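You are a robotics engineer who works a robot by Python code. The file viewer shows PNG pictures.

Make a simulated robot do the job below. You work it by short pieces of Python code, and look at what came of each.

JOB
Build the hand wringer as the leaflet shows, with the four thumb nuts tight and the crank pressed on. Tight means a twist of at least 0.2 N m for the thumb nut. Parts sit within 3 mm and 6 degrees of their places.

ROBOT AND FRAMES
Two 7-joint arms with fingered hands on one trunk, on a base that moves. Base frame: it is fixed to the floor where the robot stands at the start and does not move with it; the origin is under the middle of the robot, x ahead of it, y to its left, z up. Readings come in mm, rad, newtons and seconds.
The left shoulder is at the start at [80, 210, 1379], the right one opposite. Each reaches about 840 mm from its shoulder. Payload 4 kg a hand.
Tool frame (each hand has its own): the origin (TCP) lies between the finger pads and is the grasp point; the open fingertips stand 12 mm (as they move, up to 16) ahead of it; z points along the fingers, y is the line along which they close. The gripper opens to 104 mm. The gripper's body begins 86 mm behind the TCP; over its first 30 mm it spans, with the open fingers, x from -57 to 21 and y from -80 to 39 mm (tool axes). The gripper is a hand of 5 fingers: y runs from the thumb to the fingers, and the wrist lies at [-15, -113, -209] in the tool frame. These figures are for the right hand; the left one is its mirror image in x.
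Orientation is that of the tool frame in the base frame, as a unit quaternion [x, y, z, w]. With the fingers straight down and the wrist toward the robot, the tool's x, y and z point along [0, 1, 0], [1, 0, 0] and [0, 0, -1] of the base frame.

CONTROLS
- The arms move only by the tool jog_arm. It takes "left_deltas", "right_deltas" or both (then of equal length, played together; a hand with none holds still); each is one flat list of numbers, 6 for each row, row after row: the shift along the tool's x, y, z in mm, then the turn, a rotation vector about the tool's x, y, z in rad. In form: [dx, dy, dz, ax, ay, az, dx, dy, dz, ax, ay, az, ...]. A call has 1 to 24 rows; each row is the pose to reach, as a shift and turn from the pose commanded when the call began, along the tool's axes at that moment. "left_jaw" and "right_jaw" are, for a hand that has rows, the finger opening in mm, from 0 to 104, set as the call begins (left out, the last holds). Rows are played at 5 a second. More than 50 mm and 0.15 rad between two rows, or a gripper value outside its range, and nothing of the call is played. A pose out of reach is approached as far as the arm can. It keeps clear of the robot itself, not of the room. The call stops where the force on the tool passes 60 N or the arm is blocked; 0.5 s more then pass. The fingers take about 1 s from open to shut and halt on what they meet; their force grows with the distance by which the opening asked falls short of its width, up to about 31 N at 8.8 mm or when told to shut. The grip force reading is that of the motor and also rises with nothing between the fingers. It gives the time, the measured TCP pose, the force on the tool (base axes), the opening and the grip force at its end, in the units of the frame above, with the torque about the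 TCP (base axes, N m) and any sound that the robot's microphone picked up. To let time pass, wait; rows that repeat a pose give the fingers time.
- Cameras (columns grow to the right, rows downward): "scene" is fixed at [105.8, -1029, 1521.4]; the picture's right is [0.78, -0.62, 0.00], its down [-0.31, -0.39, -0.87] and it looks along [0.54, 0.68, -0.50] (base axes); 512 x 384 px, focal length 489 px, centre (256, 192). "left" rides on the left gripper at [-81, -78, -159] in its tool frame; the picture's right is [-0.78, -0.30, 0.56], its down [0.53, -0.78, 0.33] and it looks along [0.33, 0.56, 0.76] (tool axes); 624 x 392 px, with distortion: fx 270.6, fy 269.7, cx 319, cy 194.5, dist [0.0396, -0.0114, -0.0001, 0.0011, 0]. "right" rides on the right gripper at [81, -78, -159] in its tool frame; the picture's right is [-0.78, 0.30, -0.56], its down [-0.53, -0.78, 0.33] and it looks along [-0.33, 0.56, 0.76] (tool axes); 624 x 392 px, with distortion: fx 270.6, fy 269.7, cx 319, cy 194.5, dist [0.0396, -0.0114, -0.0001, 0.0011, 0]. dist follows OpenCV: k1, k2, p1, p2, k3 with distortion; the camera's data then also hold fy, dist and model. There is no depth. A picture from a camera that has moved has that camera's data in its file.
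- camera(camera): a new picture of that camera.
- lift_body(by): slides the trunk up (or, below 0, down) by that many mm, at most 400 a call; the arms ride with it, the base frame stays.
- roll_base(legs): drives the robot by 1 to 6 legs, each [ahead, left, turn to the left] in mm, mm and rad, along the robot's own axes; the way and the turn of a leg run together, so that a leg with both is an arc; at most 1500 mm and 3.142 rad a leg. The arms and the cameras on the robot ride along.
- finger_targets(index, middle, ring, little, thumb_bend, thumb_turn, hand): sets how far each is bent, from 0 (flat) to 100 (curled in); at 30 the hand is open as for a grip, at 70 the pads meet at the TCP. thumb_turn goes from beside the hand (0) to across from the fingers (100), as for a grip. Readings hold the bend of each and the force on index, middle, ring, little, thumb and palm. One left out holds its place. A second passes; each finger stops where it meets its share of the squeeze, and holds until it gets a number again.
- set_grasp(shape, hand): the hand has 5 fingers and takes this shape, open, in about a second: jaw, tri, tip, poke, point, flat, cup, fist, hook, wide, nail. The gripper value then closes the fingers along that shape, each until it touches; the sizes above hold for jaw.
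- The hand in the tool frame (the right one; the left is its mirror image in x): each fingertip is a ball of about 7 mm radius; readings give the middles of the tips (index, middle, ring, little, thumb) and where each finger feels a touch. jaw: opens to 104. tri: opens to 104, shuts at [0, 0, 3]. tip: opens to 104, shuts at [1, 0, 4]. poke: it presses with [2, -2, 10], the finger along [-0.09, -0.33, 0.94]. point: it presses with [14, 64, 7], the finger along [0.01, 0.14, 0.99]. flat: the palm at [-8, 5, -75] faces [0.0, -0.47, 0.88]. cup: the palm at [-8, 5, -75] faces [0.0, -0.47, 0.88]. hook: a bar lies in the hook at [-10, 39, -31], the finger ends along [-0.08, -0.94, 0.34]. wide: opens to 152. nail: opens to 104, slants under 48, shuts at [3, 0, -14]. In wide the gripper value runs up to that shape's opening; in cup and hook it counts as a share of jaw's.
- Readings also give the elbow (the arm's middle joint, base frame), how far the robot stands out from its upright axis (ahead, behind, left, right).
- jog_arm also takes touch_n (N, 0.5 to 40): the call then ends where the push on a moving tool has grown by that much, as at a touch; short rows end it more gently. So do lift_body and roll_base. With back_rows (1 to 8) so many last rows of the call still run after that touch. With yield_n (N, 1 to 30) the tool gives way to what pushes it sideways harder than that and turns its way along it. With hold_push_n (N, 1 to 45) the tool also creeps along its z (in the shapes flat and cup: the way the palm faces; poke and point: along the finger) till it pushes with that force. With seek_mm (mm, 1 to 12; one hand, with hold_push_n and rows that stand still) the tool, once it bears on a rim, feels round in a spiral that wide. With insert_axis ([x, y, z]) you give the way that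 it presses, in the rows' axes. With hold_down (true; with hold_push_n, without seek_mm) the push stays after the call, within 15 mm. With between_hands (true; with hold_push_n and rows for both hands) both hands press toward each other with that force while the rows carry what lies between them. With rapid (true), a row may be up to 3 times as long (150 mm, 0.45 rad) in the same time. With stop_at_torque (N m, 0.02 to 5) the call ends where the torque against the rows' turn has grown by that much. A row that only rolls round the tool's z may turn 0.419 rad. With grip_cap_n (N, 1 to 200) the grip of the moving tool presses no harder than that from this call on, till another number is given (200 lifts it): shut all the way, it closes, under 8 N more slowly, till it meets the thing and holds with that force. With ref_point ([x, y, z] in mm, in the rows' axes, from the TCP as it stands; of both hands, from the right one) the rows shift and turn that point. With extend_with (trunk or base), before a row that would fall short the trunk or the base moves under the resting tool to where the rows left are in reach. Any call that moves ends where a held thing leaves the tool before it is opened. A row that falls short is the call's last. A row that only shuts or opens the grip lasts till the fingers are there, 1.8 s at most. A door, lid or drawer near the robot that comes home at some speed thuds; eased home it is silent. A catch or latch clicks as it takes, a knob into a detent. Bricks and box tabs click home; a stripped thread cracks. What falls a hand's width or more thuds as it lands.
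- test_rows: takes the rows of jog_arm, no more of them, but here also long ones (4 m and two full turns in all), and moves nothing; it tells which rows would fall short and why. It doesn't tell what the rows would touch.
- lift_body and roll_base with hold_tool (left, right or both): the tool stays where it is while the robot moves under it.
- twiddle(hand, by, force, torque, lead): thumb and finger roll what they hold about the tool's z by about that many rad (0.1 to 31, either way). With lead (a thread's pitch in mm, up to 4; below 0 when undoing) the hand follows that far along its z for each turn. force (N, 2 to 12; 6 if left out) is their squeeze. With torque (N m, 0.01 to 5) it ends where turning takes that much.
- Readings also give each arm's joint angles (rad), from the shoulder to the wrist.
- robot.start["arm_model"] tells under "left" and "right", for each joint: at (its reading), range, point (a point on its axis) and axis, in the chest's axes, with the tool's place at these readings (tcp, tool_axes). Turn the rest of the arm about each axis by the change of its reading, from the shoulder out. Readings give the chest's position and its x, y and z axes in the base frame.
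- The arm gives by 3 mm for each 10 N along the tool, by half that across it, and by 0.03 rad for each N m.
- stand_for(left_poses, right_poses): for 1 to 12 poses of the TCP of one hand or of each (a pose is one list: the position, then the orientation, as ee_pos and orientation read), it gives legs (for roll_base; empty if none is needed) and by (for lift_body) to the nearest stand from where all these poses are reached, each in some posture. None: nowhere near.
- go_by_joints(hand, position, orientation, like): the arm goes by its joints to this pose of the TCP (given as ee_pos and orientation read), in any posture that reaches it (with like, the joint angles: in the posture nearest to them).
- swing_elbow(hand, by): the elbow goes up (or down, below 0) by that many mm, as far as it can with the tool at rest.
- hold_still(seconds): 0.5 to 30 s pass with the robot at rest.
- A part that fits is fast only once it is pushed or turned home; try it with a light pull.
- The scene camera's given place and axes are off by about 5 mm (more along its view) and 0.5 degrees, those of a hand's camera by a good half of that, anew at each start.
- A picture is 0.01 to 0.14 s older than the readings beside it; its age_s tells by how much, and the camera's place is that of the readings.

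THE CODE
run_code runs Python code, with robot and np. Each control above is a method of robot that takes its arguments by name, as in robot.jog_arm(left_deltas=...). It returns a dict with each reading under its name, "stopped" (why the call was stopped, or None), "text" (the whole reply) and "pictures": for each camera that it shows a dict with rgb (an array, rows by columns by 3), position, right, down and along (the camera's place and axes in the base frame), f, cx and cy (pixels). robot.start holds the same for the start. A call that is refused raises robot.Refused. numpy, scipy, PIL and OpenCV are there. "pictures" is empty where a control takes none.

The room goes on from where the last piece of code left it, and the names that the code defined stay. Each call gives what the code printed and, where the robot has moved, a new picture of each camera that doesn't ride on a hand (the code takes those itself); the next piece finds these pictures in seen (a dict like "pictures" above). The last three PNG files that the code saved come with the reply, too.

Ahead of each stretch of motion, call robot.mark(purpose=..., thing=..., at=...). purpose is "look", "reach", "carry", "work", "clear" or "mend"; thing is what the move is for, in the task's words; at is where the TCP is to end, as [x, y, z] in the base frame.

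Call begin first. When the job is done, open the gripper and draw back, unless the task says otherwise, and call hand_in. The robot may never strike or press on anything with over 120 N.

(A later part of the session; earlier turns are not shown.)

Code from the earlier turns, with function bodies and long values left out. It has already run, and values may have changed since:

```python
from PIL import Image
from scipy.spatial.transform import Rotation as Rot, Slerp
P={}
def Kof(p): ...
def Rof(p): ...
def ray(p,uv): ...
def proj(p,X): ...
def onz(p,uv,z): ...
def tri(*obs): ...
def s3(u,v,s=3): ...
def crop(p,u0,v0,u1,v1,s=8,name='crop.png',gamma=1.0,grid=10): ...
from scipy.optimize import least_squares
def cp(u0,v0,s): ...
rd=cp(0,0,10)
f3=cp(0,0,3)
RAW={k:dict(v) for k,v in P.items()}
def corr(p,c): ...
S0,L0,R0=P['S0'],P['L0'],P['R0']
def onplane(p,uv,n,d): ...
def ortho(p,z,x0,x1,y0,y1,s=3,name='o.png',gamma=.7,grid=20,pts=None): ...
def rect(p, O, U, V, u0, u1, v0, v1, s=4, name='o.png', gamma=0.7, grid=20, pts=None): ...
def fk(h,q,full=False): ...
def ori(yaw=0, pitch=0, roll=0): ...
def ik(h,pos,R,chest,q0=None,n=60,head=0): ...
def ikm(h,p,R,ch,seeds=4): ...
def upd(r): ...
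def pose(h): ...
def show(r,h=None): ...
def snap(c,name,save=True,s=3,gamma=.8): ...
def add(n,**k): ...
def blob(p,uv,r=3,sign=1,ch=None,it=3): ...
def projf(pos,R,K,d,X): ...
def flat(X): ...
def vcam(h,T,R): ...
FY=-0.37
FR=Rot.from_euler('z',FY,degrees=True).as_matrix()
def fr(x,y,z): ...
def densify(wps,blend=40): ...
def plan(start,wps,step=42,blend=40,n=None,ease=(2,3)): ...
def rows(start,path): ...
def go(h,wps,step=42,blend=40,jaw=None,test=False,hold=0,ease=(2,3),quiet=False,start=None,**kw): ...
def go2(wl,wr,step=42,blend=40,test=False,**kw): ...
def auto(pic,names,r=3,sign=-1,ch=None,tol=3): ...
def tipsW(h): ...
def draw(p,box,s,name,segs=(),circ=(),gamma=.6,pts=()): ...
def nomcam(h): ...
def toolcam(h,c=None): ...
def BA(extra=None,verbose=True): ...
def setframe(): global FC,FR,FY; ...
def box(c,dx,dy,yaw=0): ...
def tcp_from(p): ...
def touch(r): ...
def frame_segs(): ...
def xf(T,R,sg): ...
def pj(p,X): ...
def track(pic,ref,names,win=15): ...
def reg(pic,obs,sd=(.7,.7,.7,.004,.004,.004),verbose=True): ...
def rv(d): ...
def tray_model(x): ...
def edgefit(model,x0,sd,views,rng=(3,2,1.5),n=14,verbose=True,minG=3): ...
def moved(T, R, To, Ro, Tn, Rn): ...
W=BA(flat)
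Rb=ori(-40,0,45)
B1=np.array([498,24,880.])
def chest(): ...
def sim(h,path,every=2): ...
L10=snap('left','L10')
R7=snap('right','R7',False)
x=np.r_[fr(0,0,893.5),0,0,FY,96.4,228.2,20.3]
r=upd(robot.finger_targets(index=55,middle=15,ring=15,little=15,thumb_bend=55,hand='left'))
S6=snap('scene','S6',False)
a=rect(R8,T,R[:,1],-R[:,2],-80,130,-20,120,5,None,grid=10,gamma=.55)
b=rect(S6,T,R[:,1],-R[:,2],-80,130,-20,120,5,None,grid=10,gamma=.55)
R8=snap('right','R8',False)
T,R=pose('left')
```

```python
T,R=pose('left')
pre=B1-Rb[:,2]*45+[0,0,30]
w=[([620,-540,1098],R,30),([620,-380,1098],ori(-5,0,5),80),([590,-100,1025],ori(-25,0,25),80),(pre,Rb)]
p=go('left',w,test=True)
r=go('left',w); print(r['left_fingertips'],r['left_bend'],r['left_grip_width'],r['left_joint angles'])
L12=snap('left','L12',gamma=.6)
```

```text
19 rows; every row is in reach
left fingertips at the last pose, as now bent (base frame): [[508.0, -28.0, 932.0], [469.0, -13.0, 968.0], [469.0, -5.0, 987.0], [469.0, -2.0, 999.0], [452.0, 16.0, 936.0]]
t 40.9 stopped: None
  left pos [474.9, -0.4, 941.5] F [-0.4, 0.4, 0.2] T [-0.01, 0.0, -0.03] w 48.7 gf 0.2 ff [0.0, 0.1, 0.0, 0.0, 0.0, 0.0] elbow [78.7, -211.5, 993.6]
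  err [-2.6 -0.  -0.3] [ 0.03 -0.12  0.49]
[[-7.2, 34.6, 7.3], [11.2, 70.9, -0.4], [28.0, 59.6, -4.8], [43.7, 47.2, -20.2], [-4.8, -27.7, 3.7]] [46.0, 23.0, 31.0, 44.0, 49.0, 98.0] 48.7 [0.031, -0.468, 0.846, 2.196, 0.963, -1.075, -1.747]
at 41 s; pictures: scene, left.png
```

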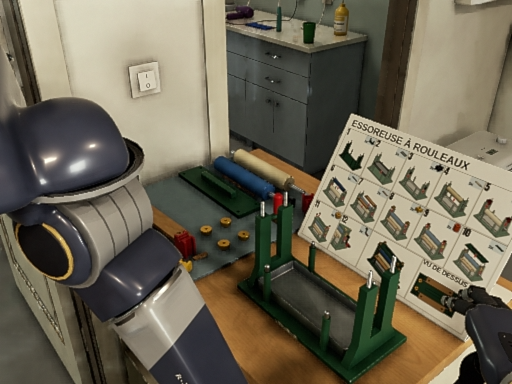

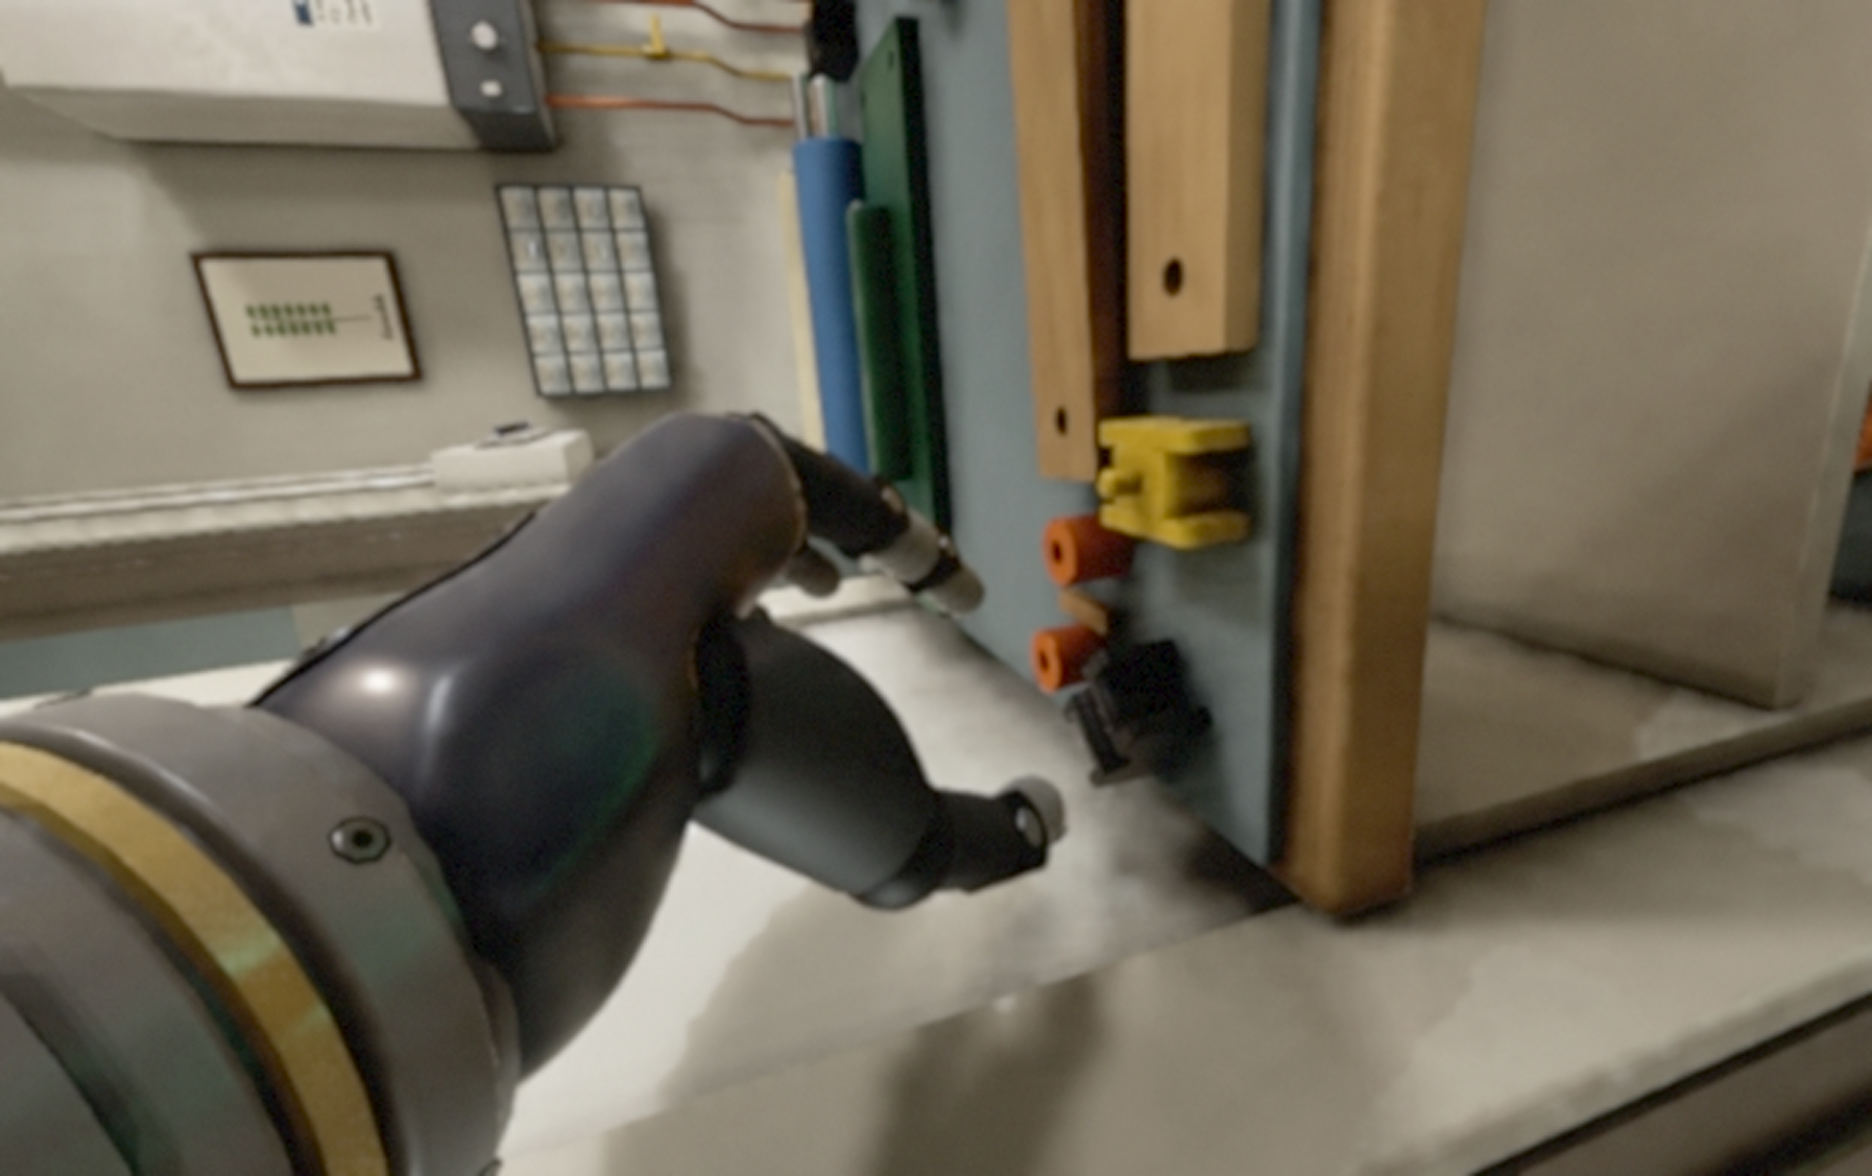

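```python
o={'b2L':blob(L12,f3(1172,277),6,-1),'b1L':blob(L12,f3(1062,421),4,-1),'or2':blob(L12,f3(1056,552),3.5,-1),'or1':blob(L12,f3(1043,660),3,-1),'pNR':blob(L12,f3(890,60),2.5,-1)}
print({n:(pj(L12,W[n])-u).round(1) for n,u in o.items()})
reg('L12',o)
crop(L12,335,125,430,275,11,'a.png',gamma=.4)
print(tcp_from(L12)[0],pose('left')[0])
```

```text
{'b2L': array([ 1.5, -2.5]), 'b1L': array([ 0.7, -1.6]), 'or2': array([ 1. , -1.2]), 'or1': array([ 0.9, -0.8]), 'pNR': array([-3.2, -1. ])}
L12 [0.5318, -0.9996, -1.019, -0.0001, -0.0011, 0.0033] {'pNR': [-3.2, 0.2]}
[474.57365215  -1.55564943 940.88167646] [ 4.749e+02 -4.000e-01  9.415e+02]
at 41 s; pictures: a.png
```

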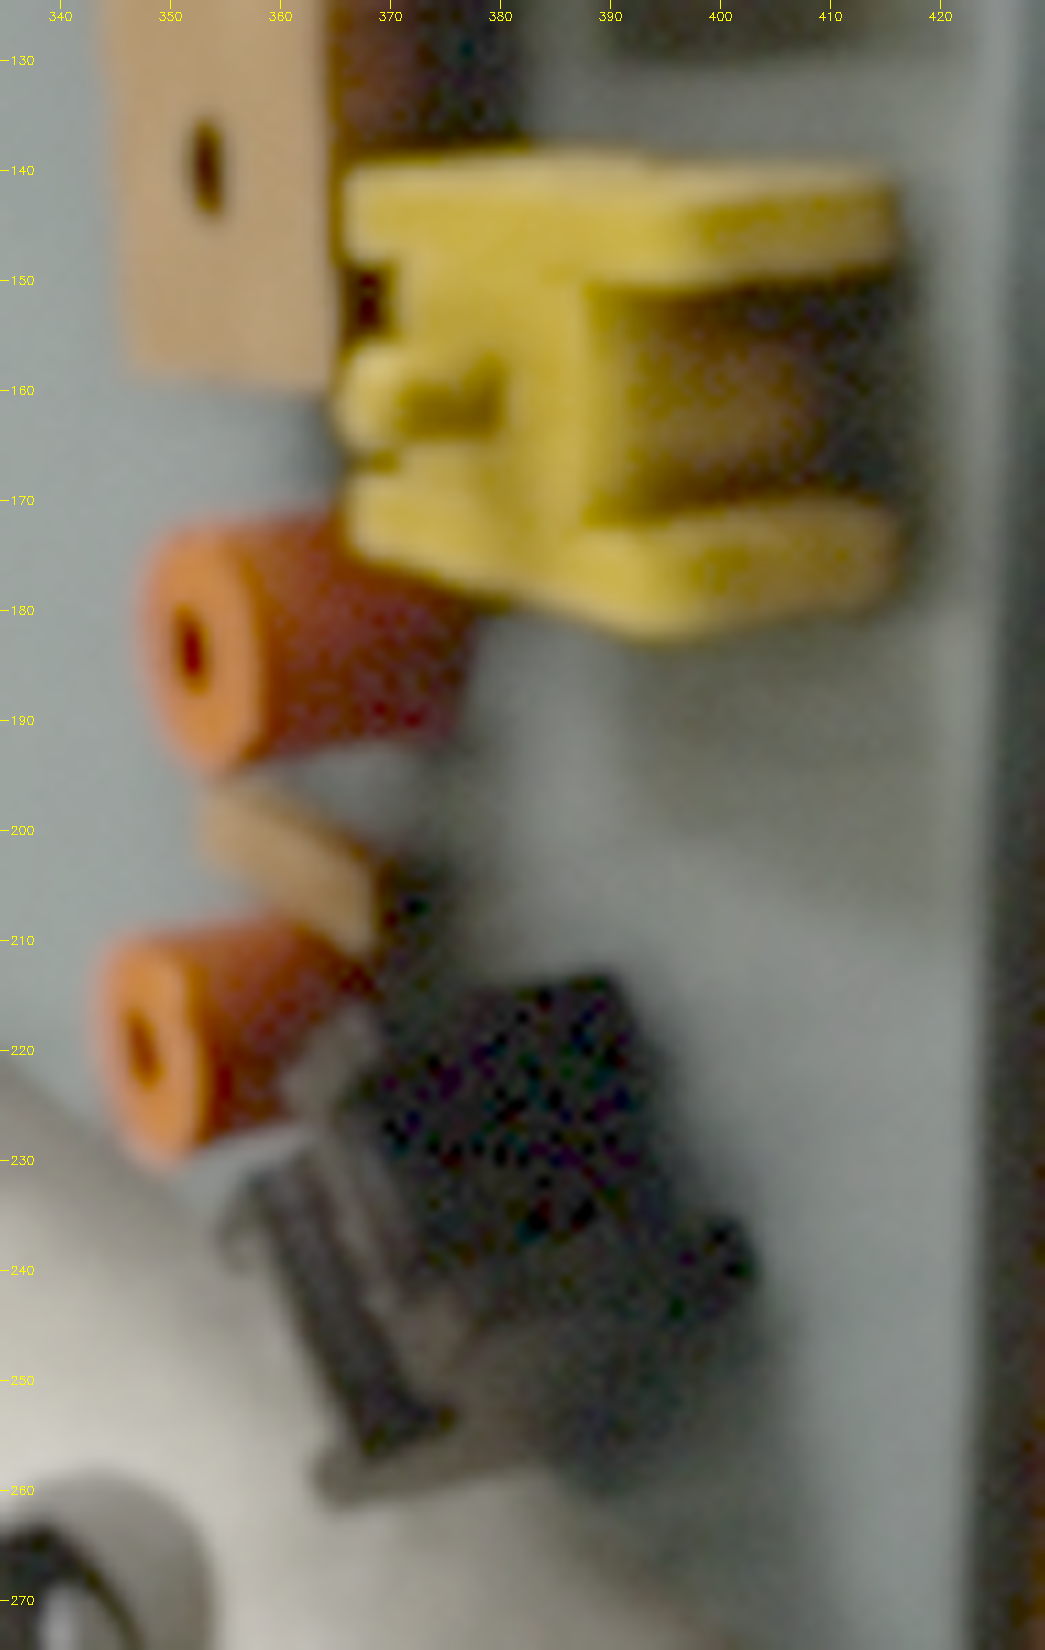

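```python
def snapn(c,name,n=8):
    acc=[robot.camera(camera=c)['pictures'][c]['rgb'].astype(float) for _ in range(n-1)]
    p=snap(c,name,False); a=(np.sum(acc,0)+p['rgb'])/n; RAW[name]['rgb']=a; P[name]['rgb']=a; globals()[name]=P[name]; print('noise',np.abs(acc[0]-acc[1]).mean().round(2)); return P[name]
L13=snapn('left','L13',12); reg('L13',{k:v for k,v in o.items() if k!='pNR'})
def hblock(T,R,H,a=21.5,b=14.5,c=13.7,d=8,g=0):
    # T: middle of the bottom face; x along flanges, y across
    o=[(a,b),(a,d),(c,d),(c,-d),(a,-d),(a,-b),(-a,-b),(-a,-d),(-c,-d),(-c,d),(-a,d),(-a,b),(a,b)]
    sg=[[(u,v,z) for u,v in o] for z in(0,H)]+[[(u,v,0),(u,v,H)] for u,v in o[:-1] if abs(u)==a]
    if g: sg+=[[(s*g,b,H),(s*g,-b,H)] for s in(1,-1)]
    return xf(T,R,sg)
rz=lambda d:Rot.from_euler('z',d,degrees=True).as_matrix()
sg=hblock([483.5,-50.3,865.5],rz(-.3),20)+hblock([498,24,865.5],rz(50),22,g=6.5)
a=draw(L13,(335,125,430,275),9,None,segs=sg,gamma=.4); b=draw(L0,(375,230,490,300),9,None,segs=sg,gamma=.4); c=draw(R0,(0,0,115,80),9,None,segs=sg,gamma=.4)
Image.fromarray(np.hstack([a,np.vstack([b,c])])).save('a.png')
crop(L13,345,205,415,270,16,'b.png',gamma=.3)
```

```text
noise 4.6
L13 [0.2441, -0.4845, -1.2805, -0.0025, -0.0019, 0.0009] {}
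at 41 s; pictures: a.png, b.png
```

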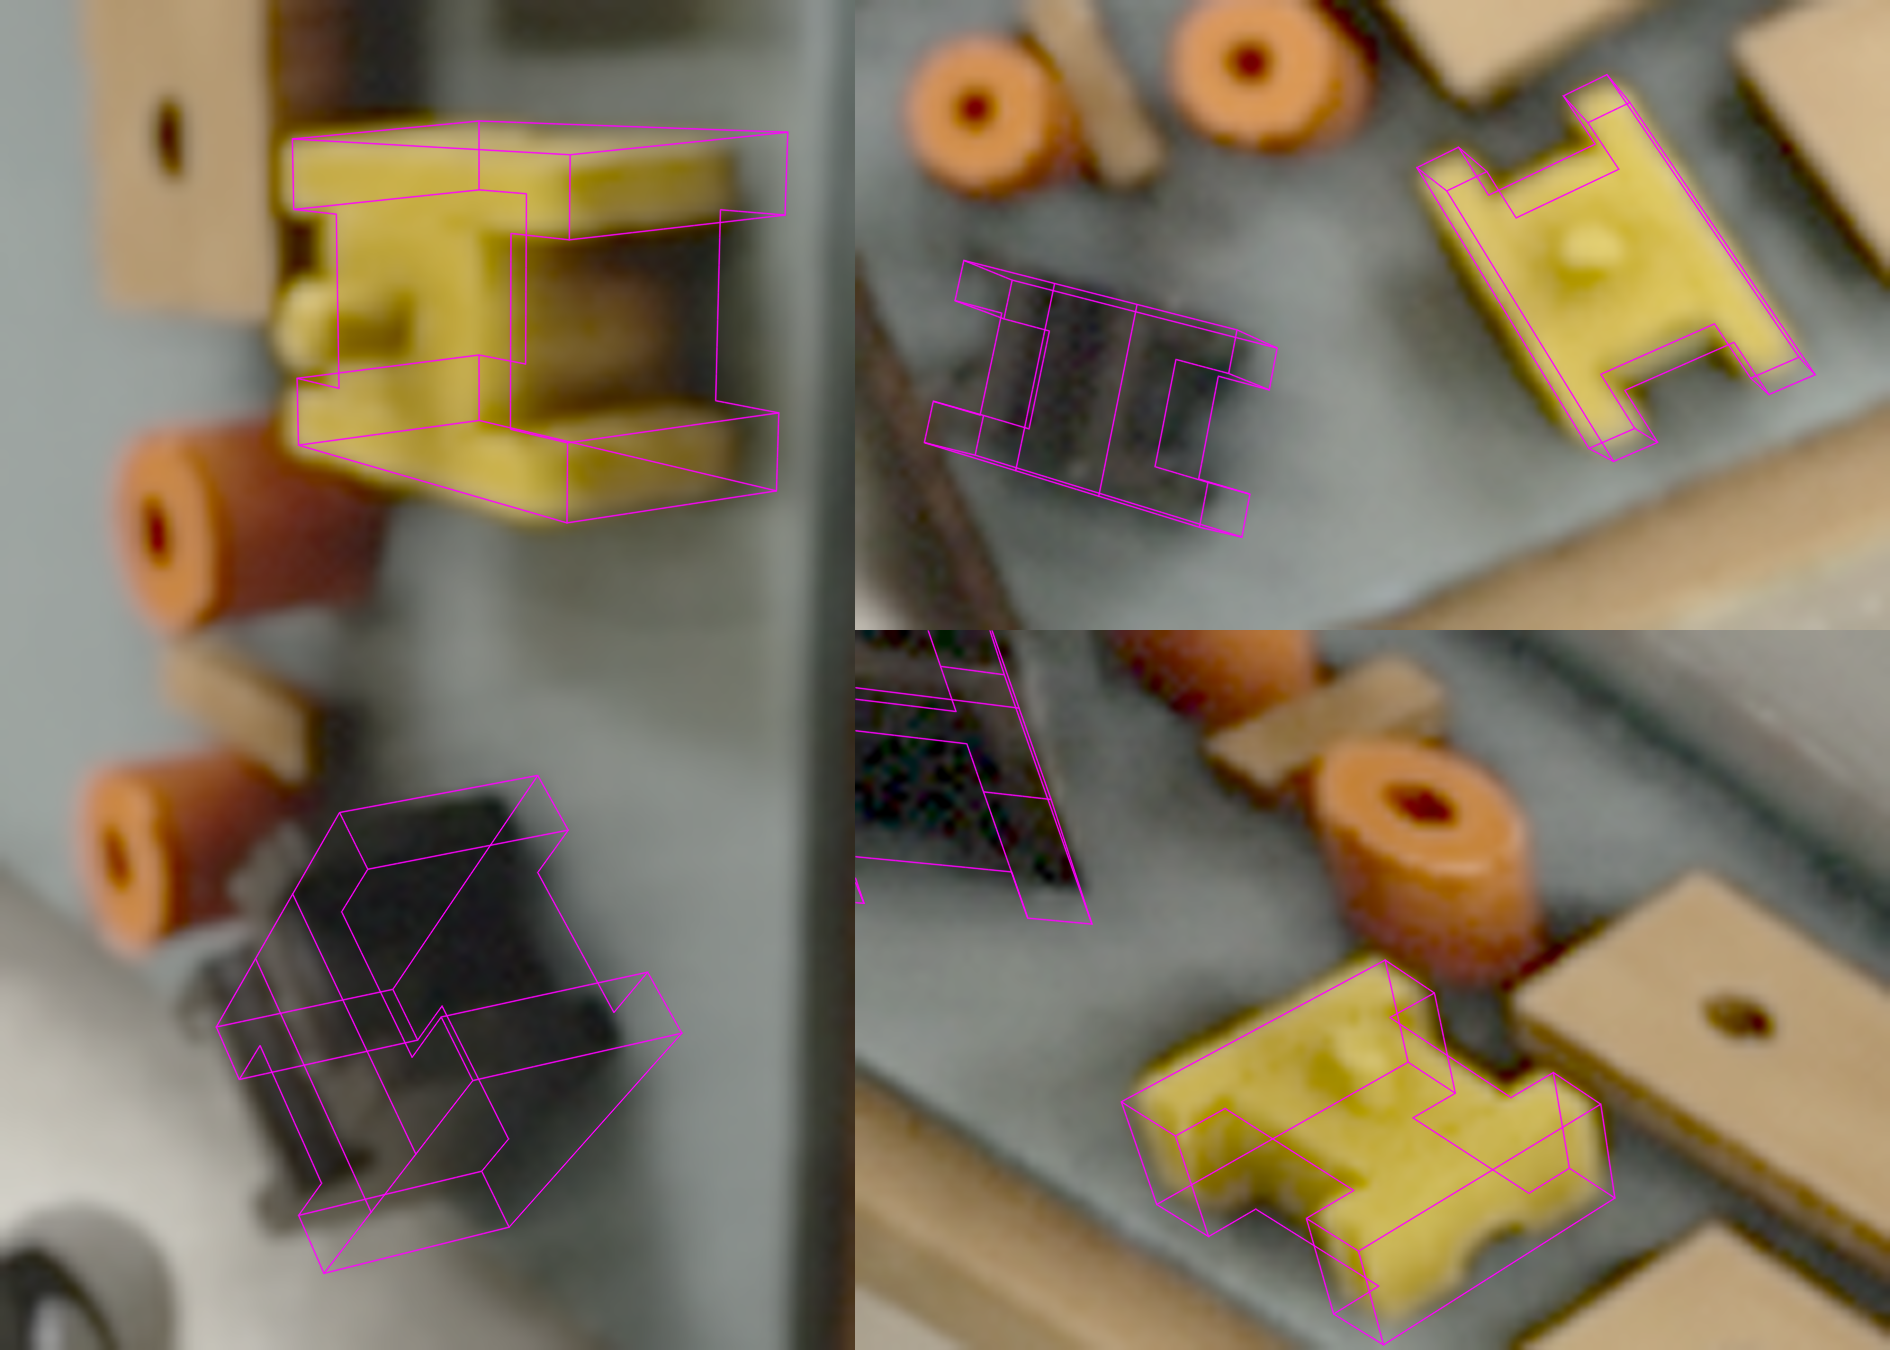

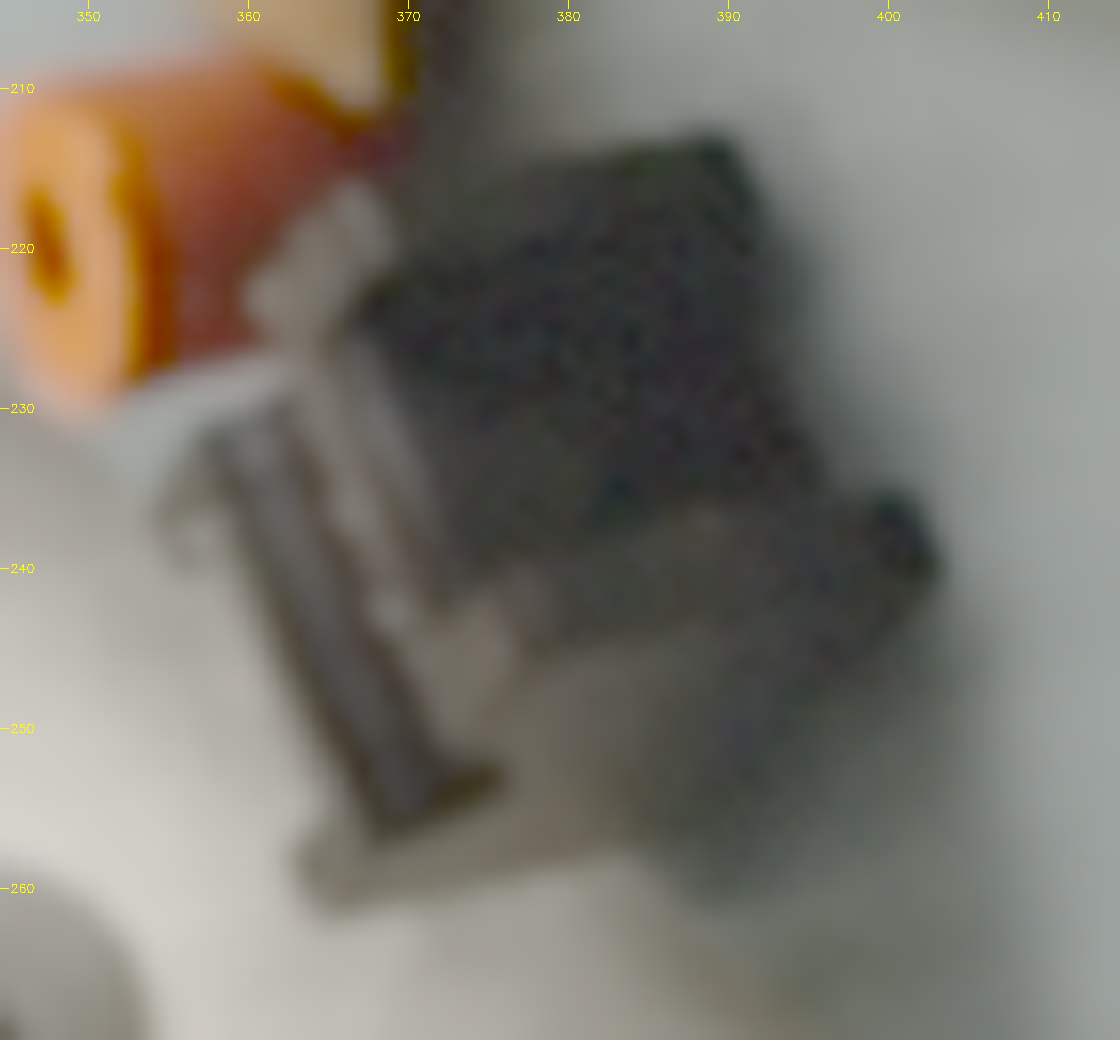

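```python
def hmodel(x):
    T=x[:3];R=rv(x[3:6]);H,a,b,c,d=x[6:11]; f=lambda *v:T+R@np.array(v); M={}
    for sn,s in(('p',1),('m',-1)):
        for tn,t in(('p',1),('m',-1)):
            M['vo'+sn+tn]=(f(s*a,t*b,0),f(s*a,t*b,H)); M['vi'+sn+tn]=(f(s*a,t*d,0),f(s*a,t*d,H)); M['vc'+sn+tn]=(f(s*c,t*d,0),f(s*c,t*d,H))
            for zn,z in(('T',H),('B',0)):
                M['e'+zn+sn+tn]=(f(s*a,t*d,z),f(s*a,t*b,z)); M['i'+zn+sn+tn]=(f(s*c,t*d,z),f(s*a,t*d,z))
        for zn,z in(('T',H),('B',0)):
            M['s'+zn+sn]=(f(-a,s*b,z),f(a,s*b,z)); M['w'+zn+sn]=(f(s*c,-d,z),f(s*c,d,z))
    return M
def hsegs(x): return hblock(x[:3],rv(x[3:6]),*x[6:11])
def ptfit(x0,sd,obs):
    # obs: (pic,(sx,sy,sz) as function of params, uv)
    x0=np.array(x0,float);sd=np.array(sd,float)
    def res(x):
        H,a,b,c,d=x[6:11]; e=dict(H=H,a=a,b=b,c=c,d=d)
        return np.r_[np.concatenate([pj(P[p],x[:3]+rv(x[3:6])@np.array(eval(s,e),float))-uv for p,s,uv in obs])/.7,(x-x0)/sd]
    s=least_squares(res,x0,loss='soft_l1',x_scale=sd); print(s.x.round(1).tolist(),(s.fun[:2*len(obs)]*.7).round(1).tolist()); return s.x
k=cp(345,205,16); k0=cp(375,245,20)
xb=ptfit([498,24,868,0,0,50,24,21,14.5,13.5,8],[5,5,1.5,.01,.01,10,3,1,.5,.5,.5],[('L13','-a,-b,0',k(722,122)),('L13','-a,d,0',k(897,485)),('L13','-a,b,0',k(940,577)),('L13','-a,-b,H',k(360,178)),('L13','a,b,H',k(322,918)),('L0','a,-b,H',k0(255,250)),('L0','-a,-b,0',k0(885,460)),('R0','-a,-b,0',rd(256,290))])
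xb=edgefit(hmodel,xb,[2,2,1,.01,.01,3,2,1,.5,.5,.5],[('L13','vomm',.05,.5),('L13','vopp',.4,.95),('L13','wTp',.3,1),('L13','wBm',0,.8),('L13','eBmp',.1,.9),('L13','sBp',.05,.3),('L0','sTm',.1,.9),('L0','sTp',.3,.8),('R0','sTm',.05,.3)],rng=(2,1.5))
xy=edgefit(hmodel,[484,-50.3,868,0,0,-.3,19,21,14.5,13.5,8],[2,2,1,.01,.01,3,2,1,.5,.5,.5],[('L13','sTp',.1,.5),('L13','vomp',.2,.9),('L13','vimp',.2,.8),('L13','vimm',.2,.8),('L13','eBmm',.1,.9),('L13','eBmp',.1,.9),('L13','eTpm',.1,.9),('L13','wTm',.1,.9),('L13','wTp',.05,.3),('L13','sBm',.3,.9),('L0','sTp',.1,.9),('L0','sBm',.1,.9),('L0','wTp',.2,.8),('L0','wBm',.2,.8),('R0','sTp',.1,.9),('R0','wTp',.2,.8),('R0','sBm',.05,.3)],rng=(3,2,1.5))
sg=hsegs(xy)+hsegs(xb)
a=draw(L13,(335,125,430,275),9,None,segs=sg,gamma=.4); b=draw(L0,(375,230,490,300),9,None,segs=sg,gamma=.4); c=draw(R0,(0,0,115,80),9,None,segs=sg,gamma=.4)
Image.fromarray(np.hstack([a,np.vstack([b,c])])).save('a.png')
```

```text
[500.6, 23.2, 869.1, 0.0, 0.0, 45.9, 22.4, 19.5, 13.9, 13.5, 8.2] [-0.0, 0.1, -0.1, -0.3, 0.2, 0.0, 0.1, 0.8, 0.0, 0.5, 0.1, -0.9, 0.5, -0.4, 0.1, 0.2]
x [498.56, 22.18, 869.34, 0.0, -0.0, 46.64, 22.65, 18.32, 13.92, 13.31, 8.2] sd [0.69, 0.48, 0.44, 0.01, 0.01, 0.77, 0.55, 0.77, 0.15, 0.49, 0.5]
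{'L13:vomm': (-0.0, 0.1), 'L13:vopp': (0.1, 0.1), 'L13:wTp': (0.0, 0.2), 'L13:wBm': (0.4, 0.6), 'L13:eBmp': (-0.1, 0.1), 'L13:sBp': (-0.0, 0.6), 'L0:sTm': (-0.1, 0.3), 'L0:sTp': (-0.5, 0.3), 'R0:sTm': (0.1, 0.1)}
x [483.58, -50.42, 869.03, -0.0, 0.0, 1.11, 18.44, 21.2, 14.53, 13.05, 7.5] sd [0.28, 0.11, 0.53, 0.01, 0.01, 0.39, 0.49, 0.56, 0.09, 0.18, 0.16]
{'L13:sTp': (-0.2, 0.2), 'L13:vomp': (0.1, 0.2), 'L13:vimp': (0.6, 0.3), 'L13:vimm': (0.3, 0.1), 'L13:eBmm': (0.2, 0.6), 'L13:eBmp': (0.2, 1.1), 'L13:eTpm': (-0.6, 0.0), 'L13:wTm': (0.0, 0.2), 'L13:wTp': (-0.2, 0.2), 'L13:sBm': (-0.7, 0.5), 'L0:sTp': (-0.5, 0.2), 'L0:sBm': (0.2, 0.3), 'L0:wTp': (0.2, 0.0), 'L0:wBm': (-0.2, 0.1), 'R0:sTp': (0.2, 0.3), 'R0:wTp': (-0.5, 0.2), 'R0:sBm': (-0.3, 0.2)}
at 41 s; pictures: a.png
```

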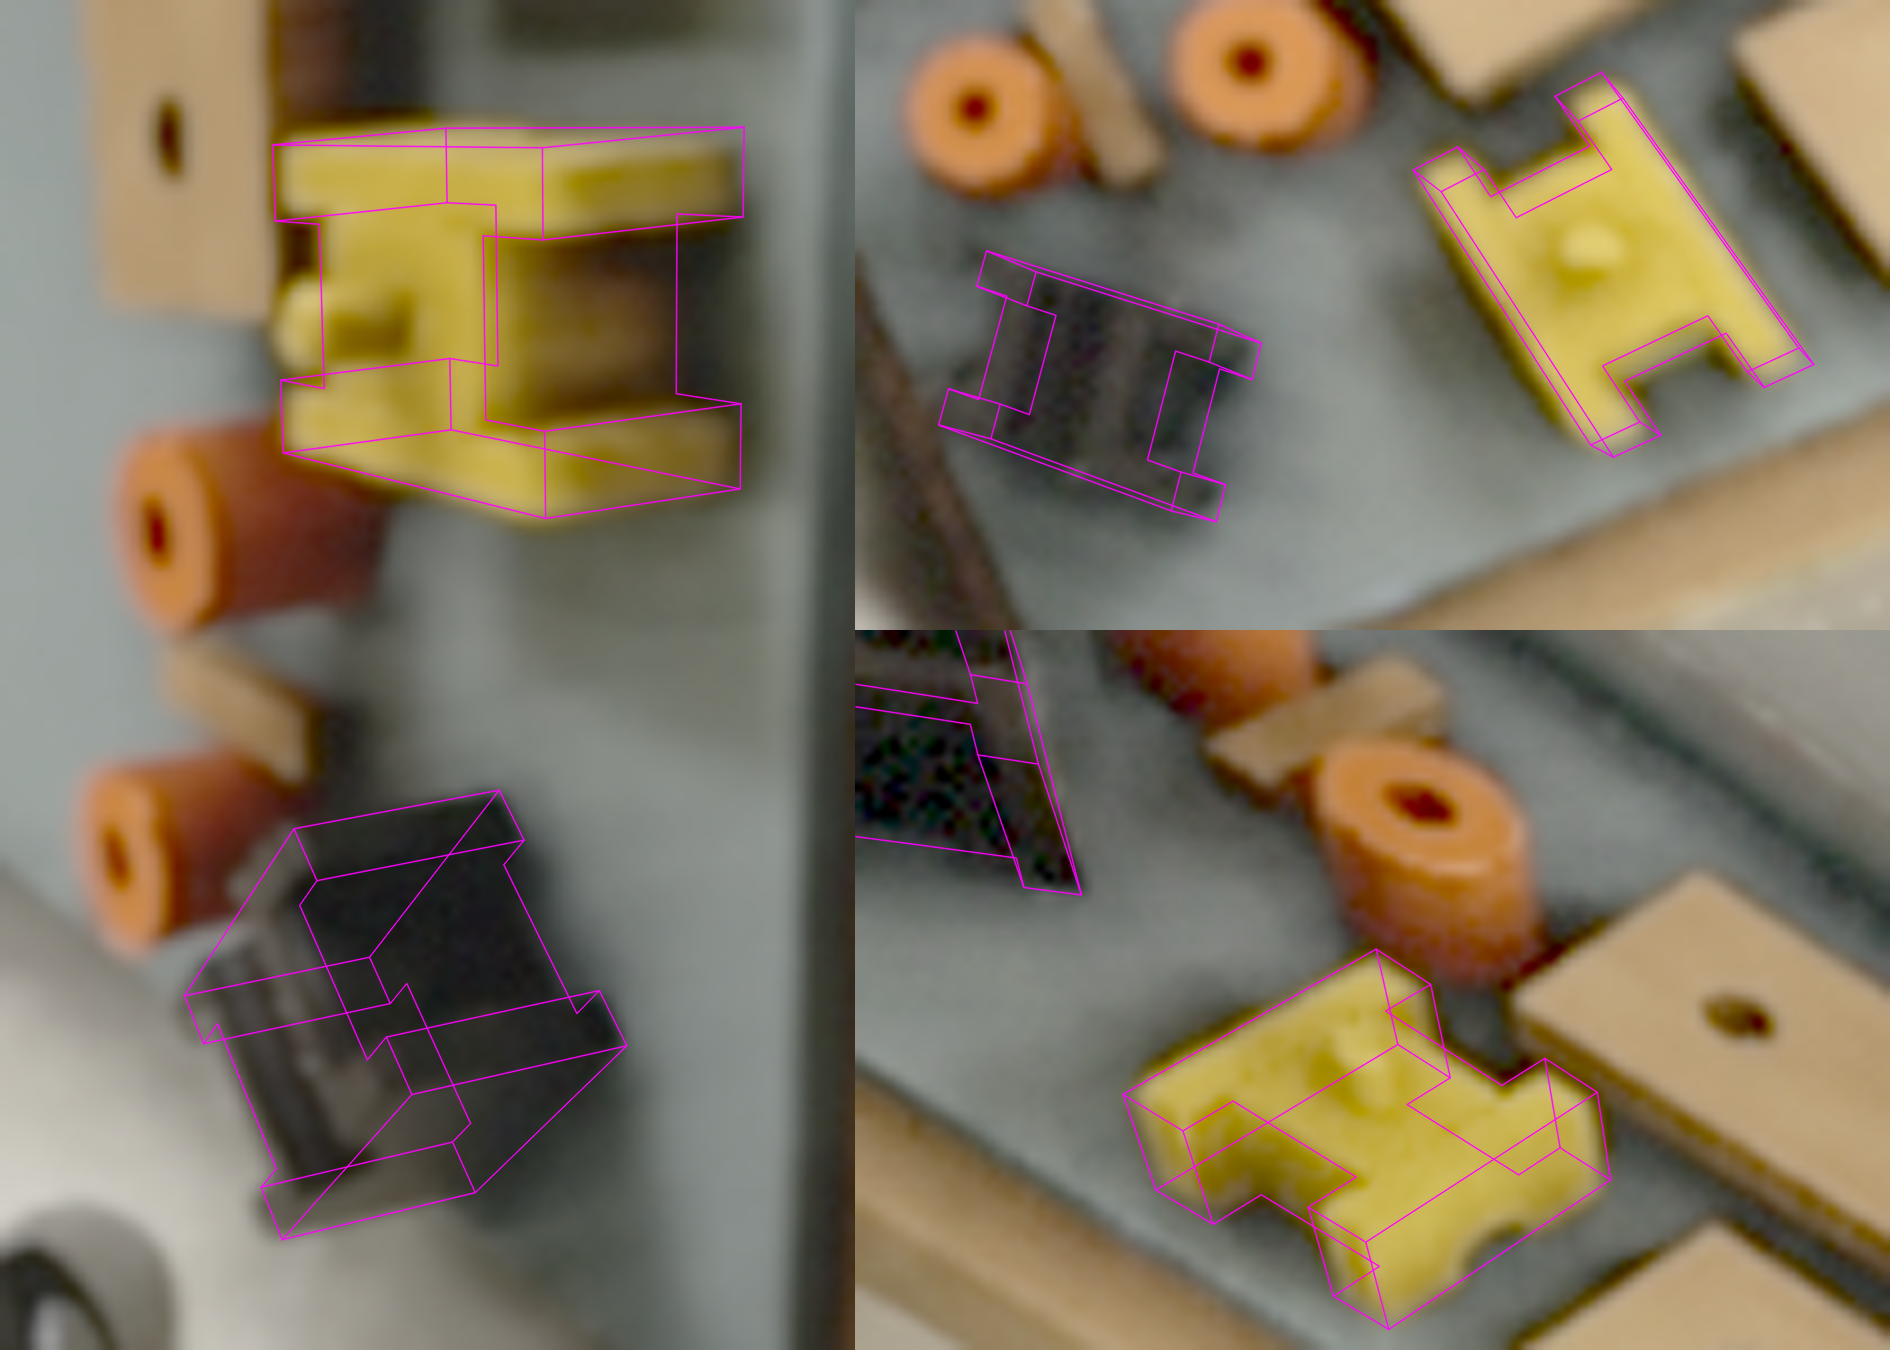

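```python
XB=np.array([499.8,22.8,868.5,0,0,46.3,23.5,20,14.2,13.3,8])
Rb=ori(-43.7,0,45)
pc=XB[:3]+rz(46.3)@[-11.5,0,13.5]; Tg=pc-Rb@[-6,9.5,5.3]; print(Tg)
robot.mark(purpose='reach',thing='black bearing block',at=Tg.round().tolist())
s0=tcp_from(L13)
r=go('left',[(Tg+[-8,-8,26],Rb,15),(Tg+[-2,-2,8],Rb)],step=16,start=s0,grip_cap_n=8); print(r['left_fingertips'],r['left_bend'],r['left_shape'])
L14=snapn('left','L14',6)
tw=tipsW('left'); print(tw.round(1)); print(((tw-XB[:3])@rz(46.3)).round(1))
draw(L14,(260,110,430,310),7,'a.png',segs=hsegs(XB)+hsegs(xy),circ=[(t,7) for t in tw],gamma=.4,pts=[W['or1'],W['or2'],W['b1L'],W['b2L']])
```

```text
[485.32863373  21.40711121 889.99030663]
t 42.6 stopped: None
  left pos [483.7, 20.4, 898.2] F [0.4, 0.4, -0.1] T [-0.02, 0.0, 0.02] w 48.4 gf 0.1 ff [0.1, 0.1, 0.0, 0.1, 0.1, 0.0] elbow [98.3, -206.9, 990.6]
  err [0.4 1.  0.2] [ 0.12 -0.1   0.  ]
[[-7.2, 34.6, 7.3], [11.1, 76.3, -0.7], [29.0, 65.6, -4.2], [43.6, 47.8, -20.1], [-4.8, -27.7, 3.7]] [46.0, 20.0, 26.0, 43.0, 53.0, 97.0] fingers
noise 0.97
[[ 5.088e+02 -3.400e+00  8.879e+02]
 [ 5.439e+02 -2.700e+01  9.066e+02]
 [ 5.432e+02 -1.230e+01  9.217e+02]
 [ 5.297e+02 -7.000e-01  9.433e+02]
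 [ 4.631e+02  3.900e+01  8.922e+02]]
[[-12.8 -24.6  19.4]
 [ -5.5 -66.3  38.1]
 [  4.6 -55.6  53.2]
 [  3.6 -37.8  74.8]
 [-13.6  37.7  23.7]]
at 43 s; pictures: scene, a.png
```

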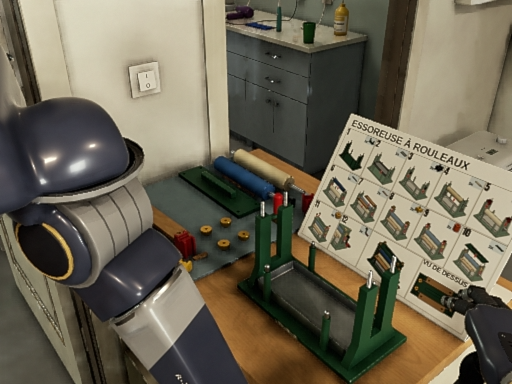

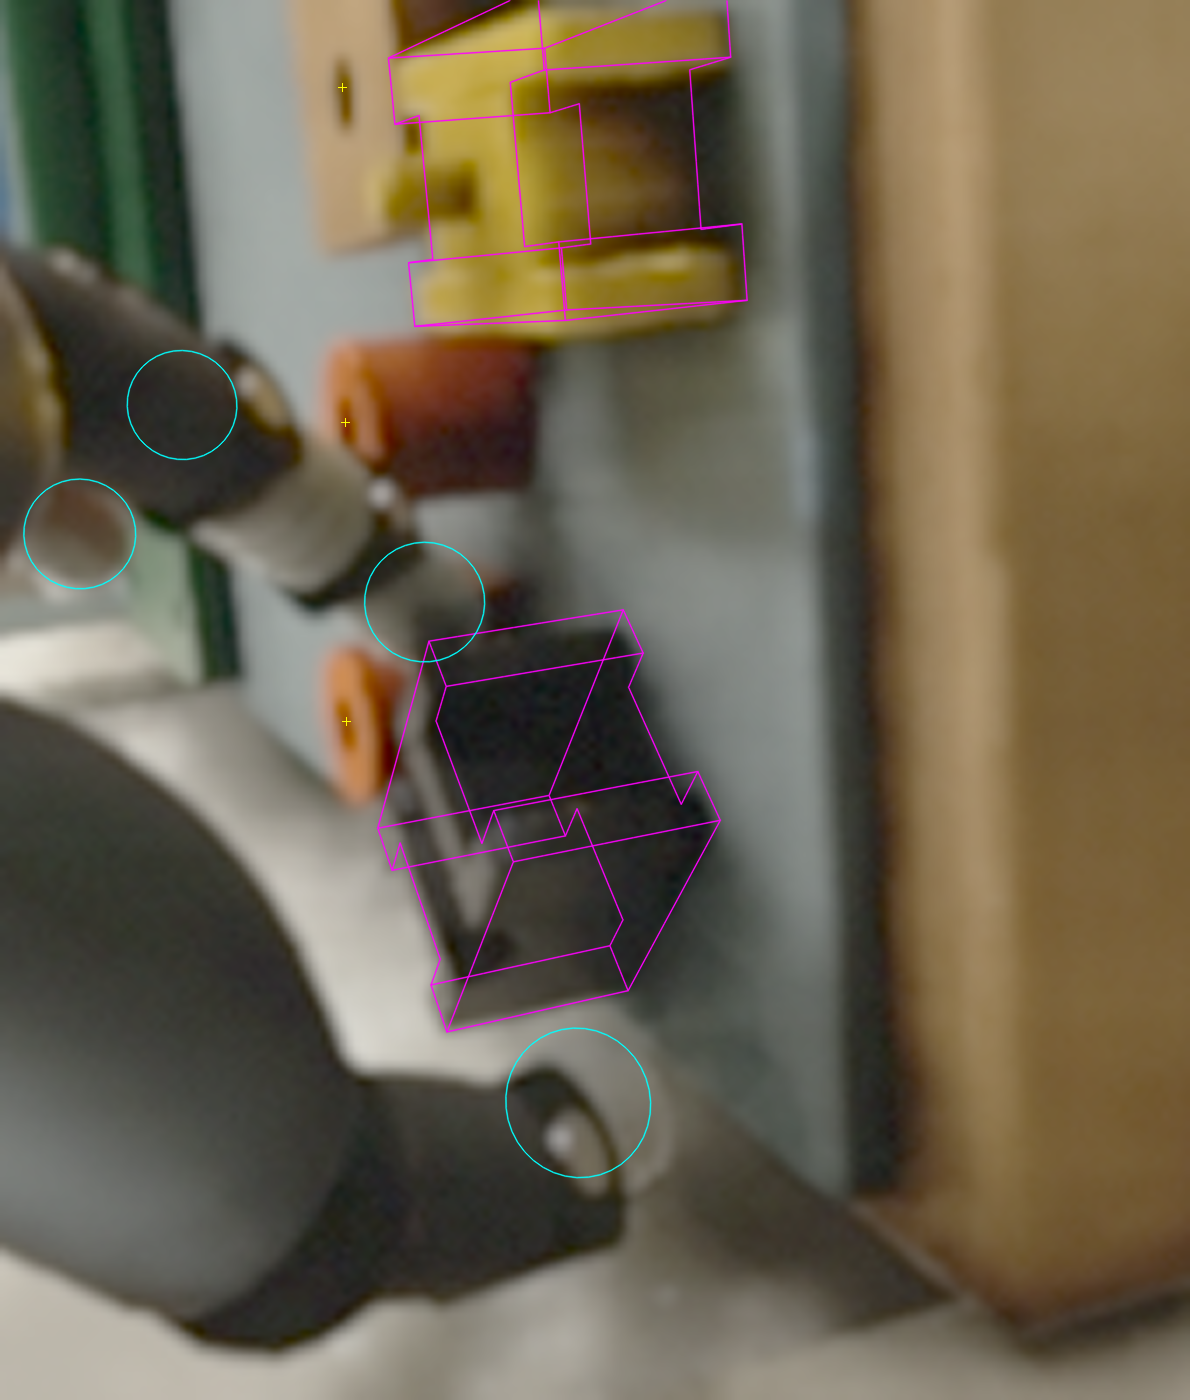

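```python
T,R=pose('left')
r=go('left',[(T+[1.6,1.4,-8],R)],step=4,ease=(0,0),touch_n=3); touch(r)
if not r['stopped']:
    r=upd(robot.finger_targets(index=70,thumb_bend=75,hand='left')); show(r,'left'); touch(r); print(r['left_fingertips'],r['left_bend'])
L15=snapn('left','L15',6)
tw=tipsW('left'); print(((tw-XB[:3])@rz(46.3)).round(1))
draw(L15,(260,110,430,310),7,'a.png',segs=hsegs(XB),circ=[(t,7) for t in tw],gamma=.4,pts=[W['or1'],W['or2'],W['b1L'],W['b2L']])
```

```text
t 43.7 stopped: None
  left pos [485.2, 21.1, 890.3] F [-0.3, 0.3, 0.5] T [-0.01, 0.0, -0.02] w 48.4 gf 0.0 ff [0.0, 0.0, 0.0, 0.1, 0.0, 0.0] elbow [98.3, -206.9, 990.6]
  err [-0.1 -0.7  0.1] [-0.14  0.06 -0.02]
   [] 
t 45.0 stopped: None
  left pos [485.1, 21.2, 890.5] F [-0.6, -0.3, 0.2] T [0.0, 0.0, 0.02] w 24.3 gf 3.3 ff [3.4, 0.0, 0.0, 0.1, 3.7, 0.0] elbow [98.3, -206.9, 990.6]
   ['left_touch: [[-7.8, 24.3, 7.3], -, -, -, [-5.2, -4.8, 3.0]]'] 
[[-8.5, 29.0, 6.8], [11.3, 83.8, -2.8], [30.0, 78.8, -8.0], [43.6, 47.8, -20.1], [-5.7, -9.9, 2.3]] [50.0, 15.0, 16.0, 43.0, 68.0, 98.0]
noise 1.4
[[-12.5 -19.5  11.2]
 [ -5.2 -74.2  32.2]
 [  4.3 -69.2  49.1]
 [  5.3 -38.2  67.2]
 [-13.7  19.4  16.3]]
at 45 s; pictures: scene, a.png
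```

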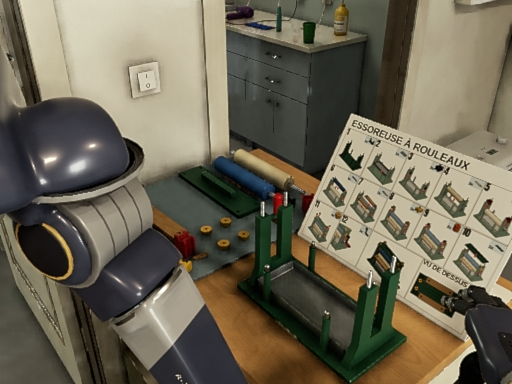

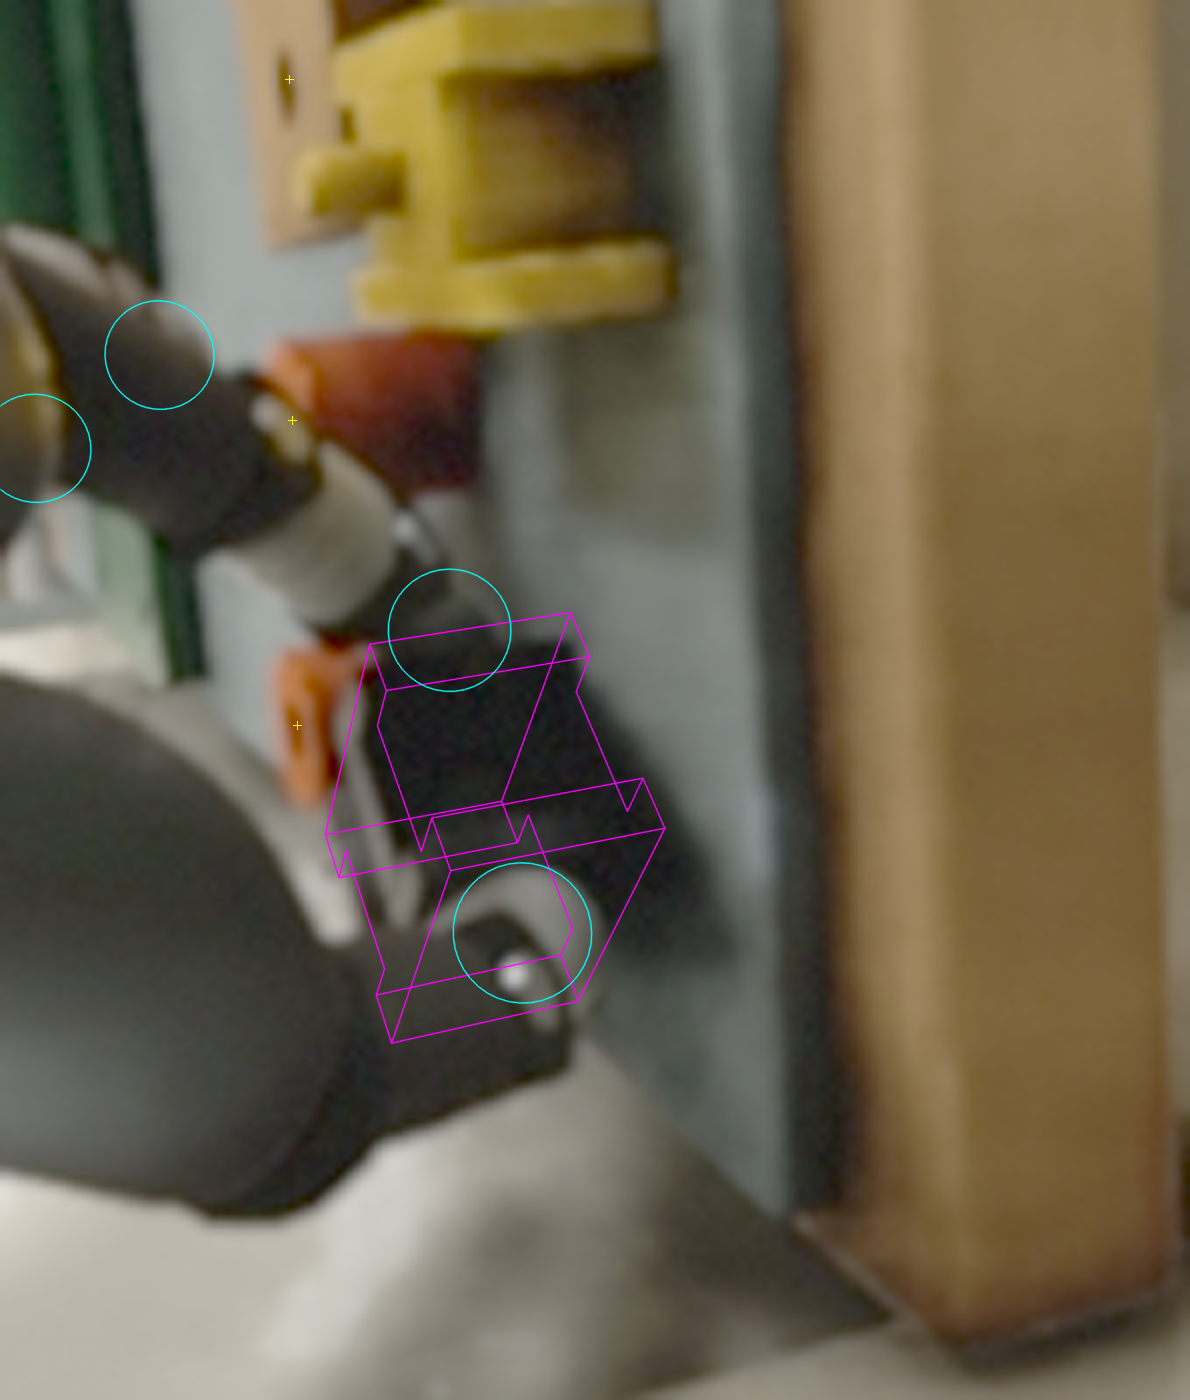

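```python
T,R=pose('left'); G=(R.T@(XB[:3]-T),R.T@rz(46.3))
def hand_for(G,Tn,Rn): Rh=Rn@G[1].T; return np.array(Tn,float)-Rh@G[0],Rh
def obj_from(G,T,R): return T+R@G[0],R@G[1]
end=hand_for(G,fr(0,125,1038),FR); hi=hand_for(G,fr(0,125,1075),FR); print(end[0])
robot.mark(purpose='carry',thing='black bearing block',at=(end[0]-[0,0,100]).round().tolist())
w=[(T+[0,-4,55],R,30),([585,-110,1030],ori(-60,0,45),80),([608,-330,1100],ori(-85,0,45),60),hi+(18,),end]
p=go('left',w,test=True)
r=go('left',w); touch(r); print(r['left_fingertips'])
L16=snapn('left','L16',6);R9=snapn('right','R9',6);S7=snapn('scene','S7',4)
To,Ro=obj_from(G,*pose('left')); x=XB.copy(); x[:3]=To; x[3:6]=np.degrees(Rot.from_matrix(Ro).as_rotvec()); print(x.round(1))
draw(L16,(200,20,624,392),4,'a.png',segs=frame_segs()+hsegs(x),gamma=.45)
draw(R9,(100,0,230,110),10,'b.png',segs=frame_segs()+hsegs(x),gamma=.45)
```

```text
[ 609.01576054 -439.02671831 1060.        ]
17 rows; every row is in reach
left fingertips at the last pose, as now bent (base frame): [[607.0, -469.0, 1049.0], [613.0, -524.0, 1070.0], [623.0, -519.0, 1087.0], [624.0, -488.0, 1105.0], [605.0, -430.0, 1054.0]]
t 49.3 stopped: None
  left pos [607.4, -440.0, 1059.2] F [-0.1, -0.6, 0.6] T [-0.04, 0.03, -0.03] w 24.2 gf 3.9 ff [3.4, 0.1, 0.0, 0.0, 3.4, 0.1] elbow [290.3, -279.0, 978.8]
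  err [-1.6 -1.  -0.8] [ 0.1   0.17 -0.37]
   ['left_touch: [[-7.0, 22.9, 6.5], -, -, -, [-5.5, -5.4, 3.5]]'] 
[[-7.1, 27.5, 7.4], [11.3, 83.8, -2.8], [30.3, 79.8, -8.4], [43.6, 47.8, -20.1], [-5.1, -11.3, 3.4]]
noise 3.28
noise 2.47
noise 0.8
[ 6.1860e+02 -4.4960e+02  1.0371e+03  1.0000e-01  2.0000e-01 -6.0000e-01
  2.3500e+01  2.0000e+01  1.4200e+01  1.3300e+01  8.0000e+00]
at 49 s; pictures: scene, a.png, b.png
```

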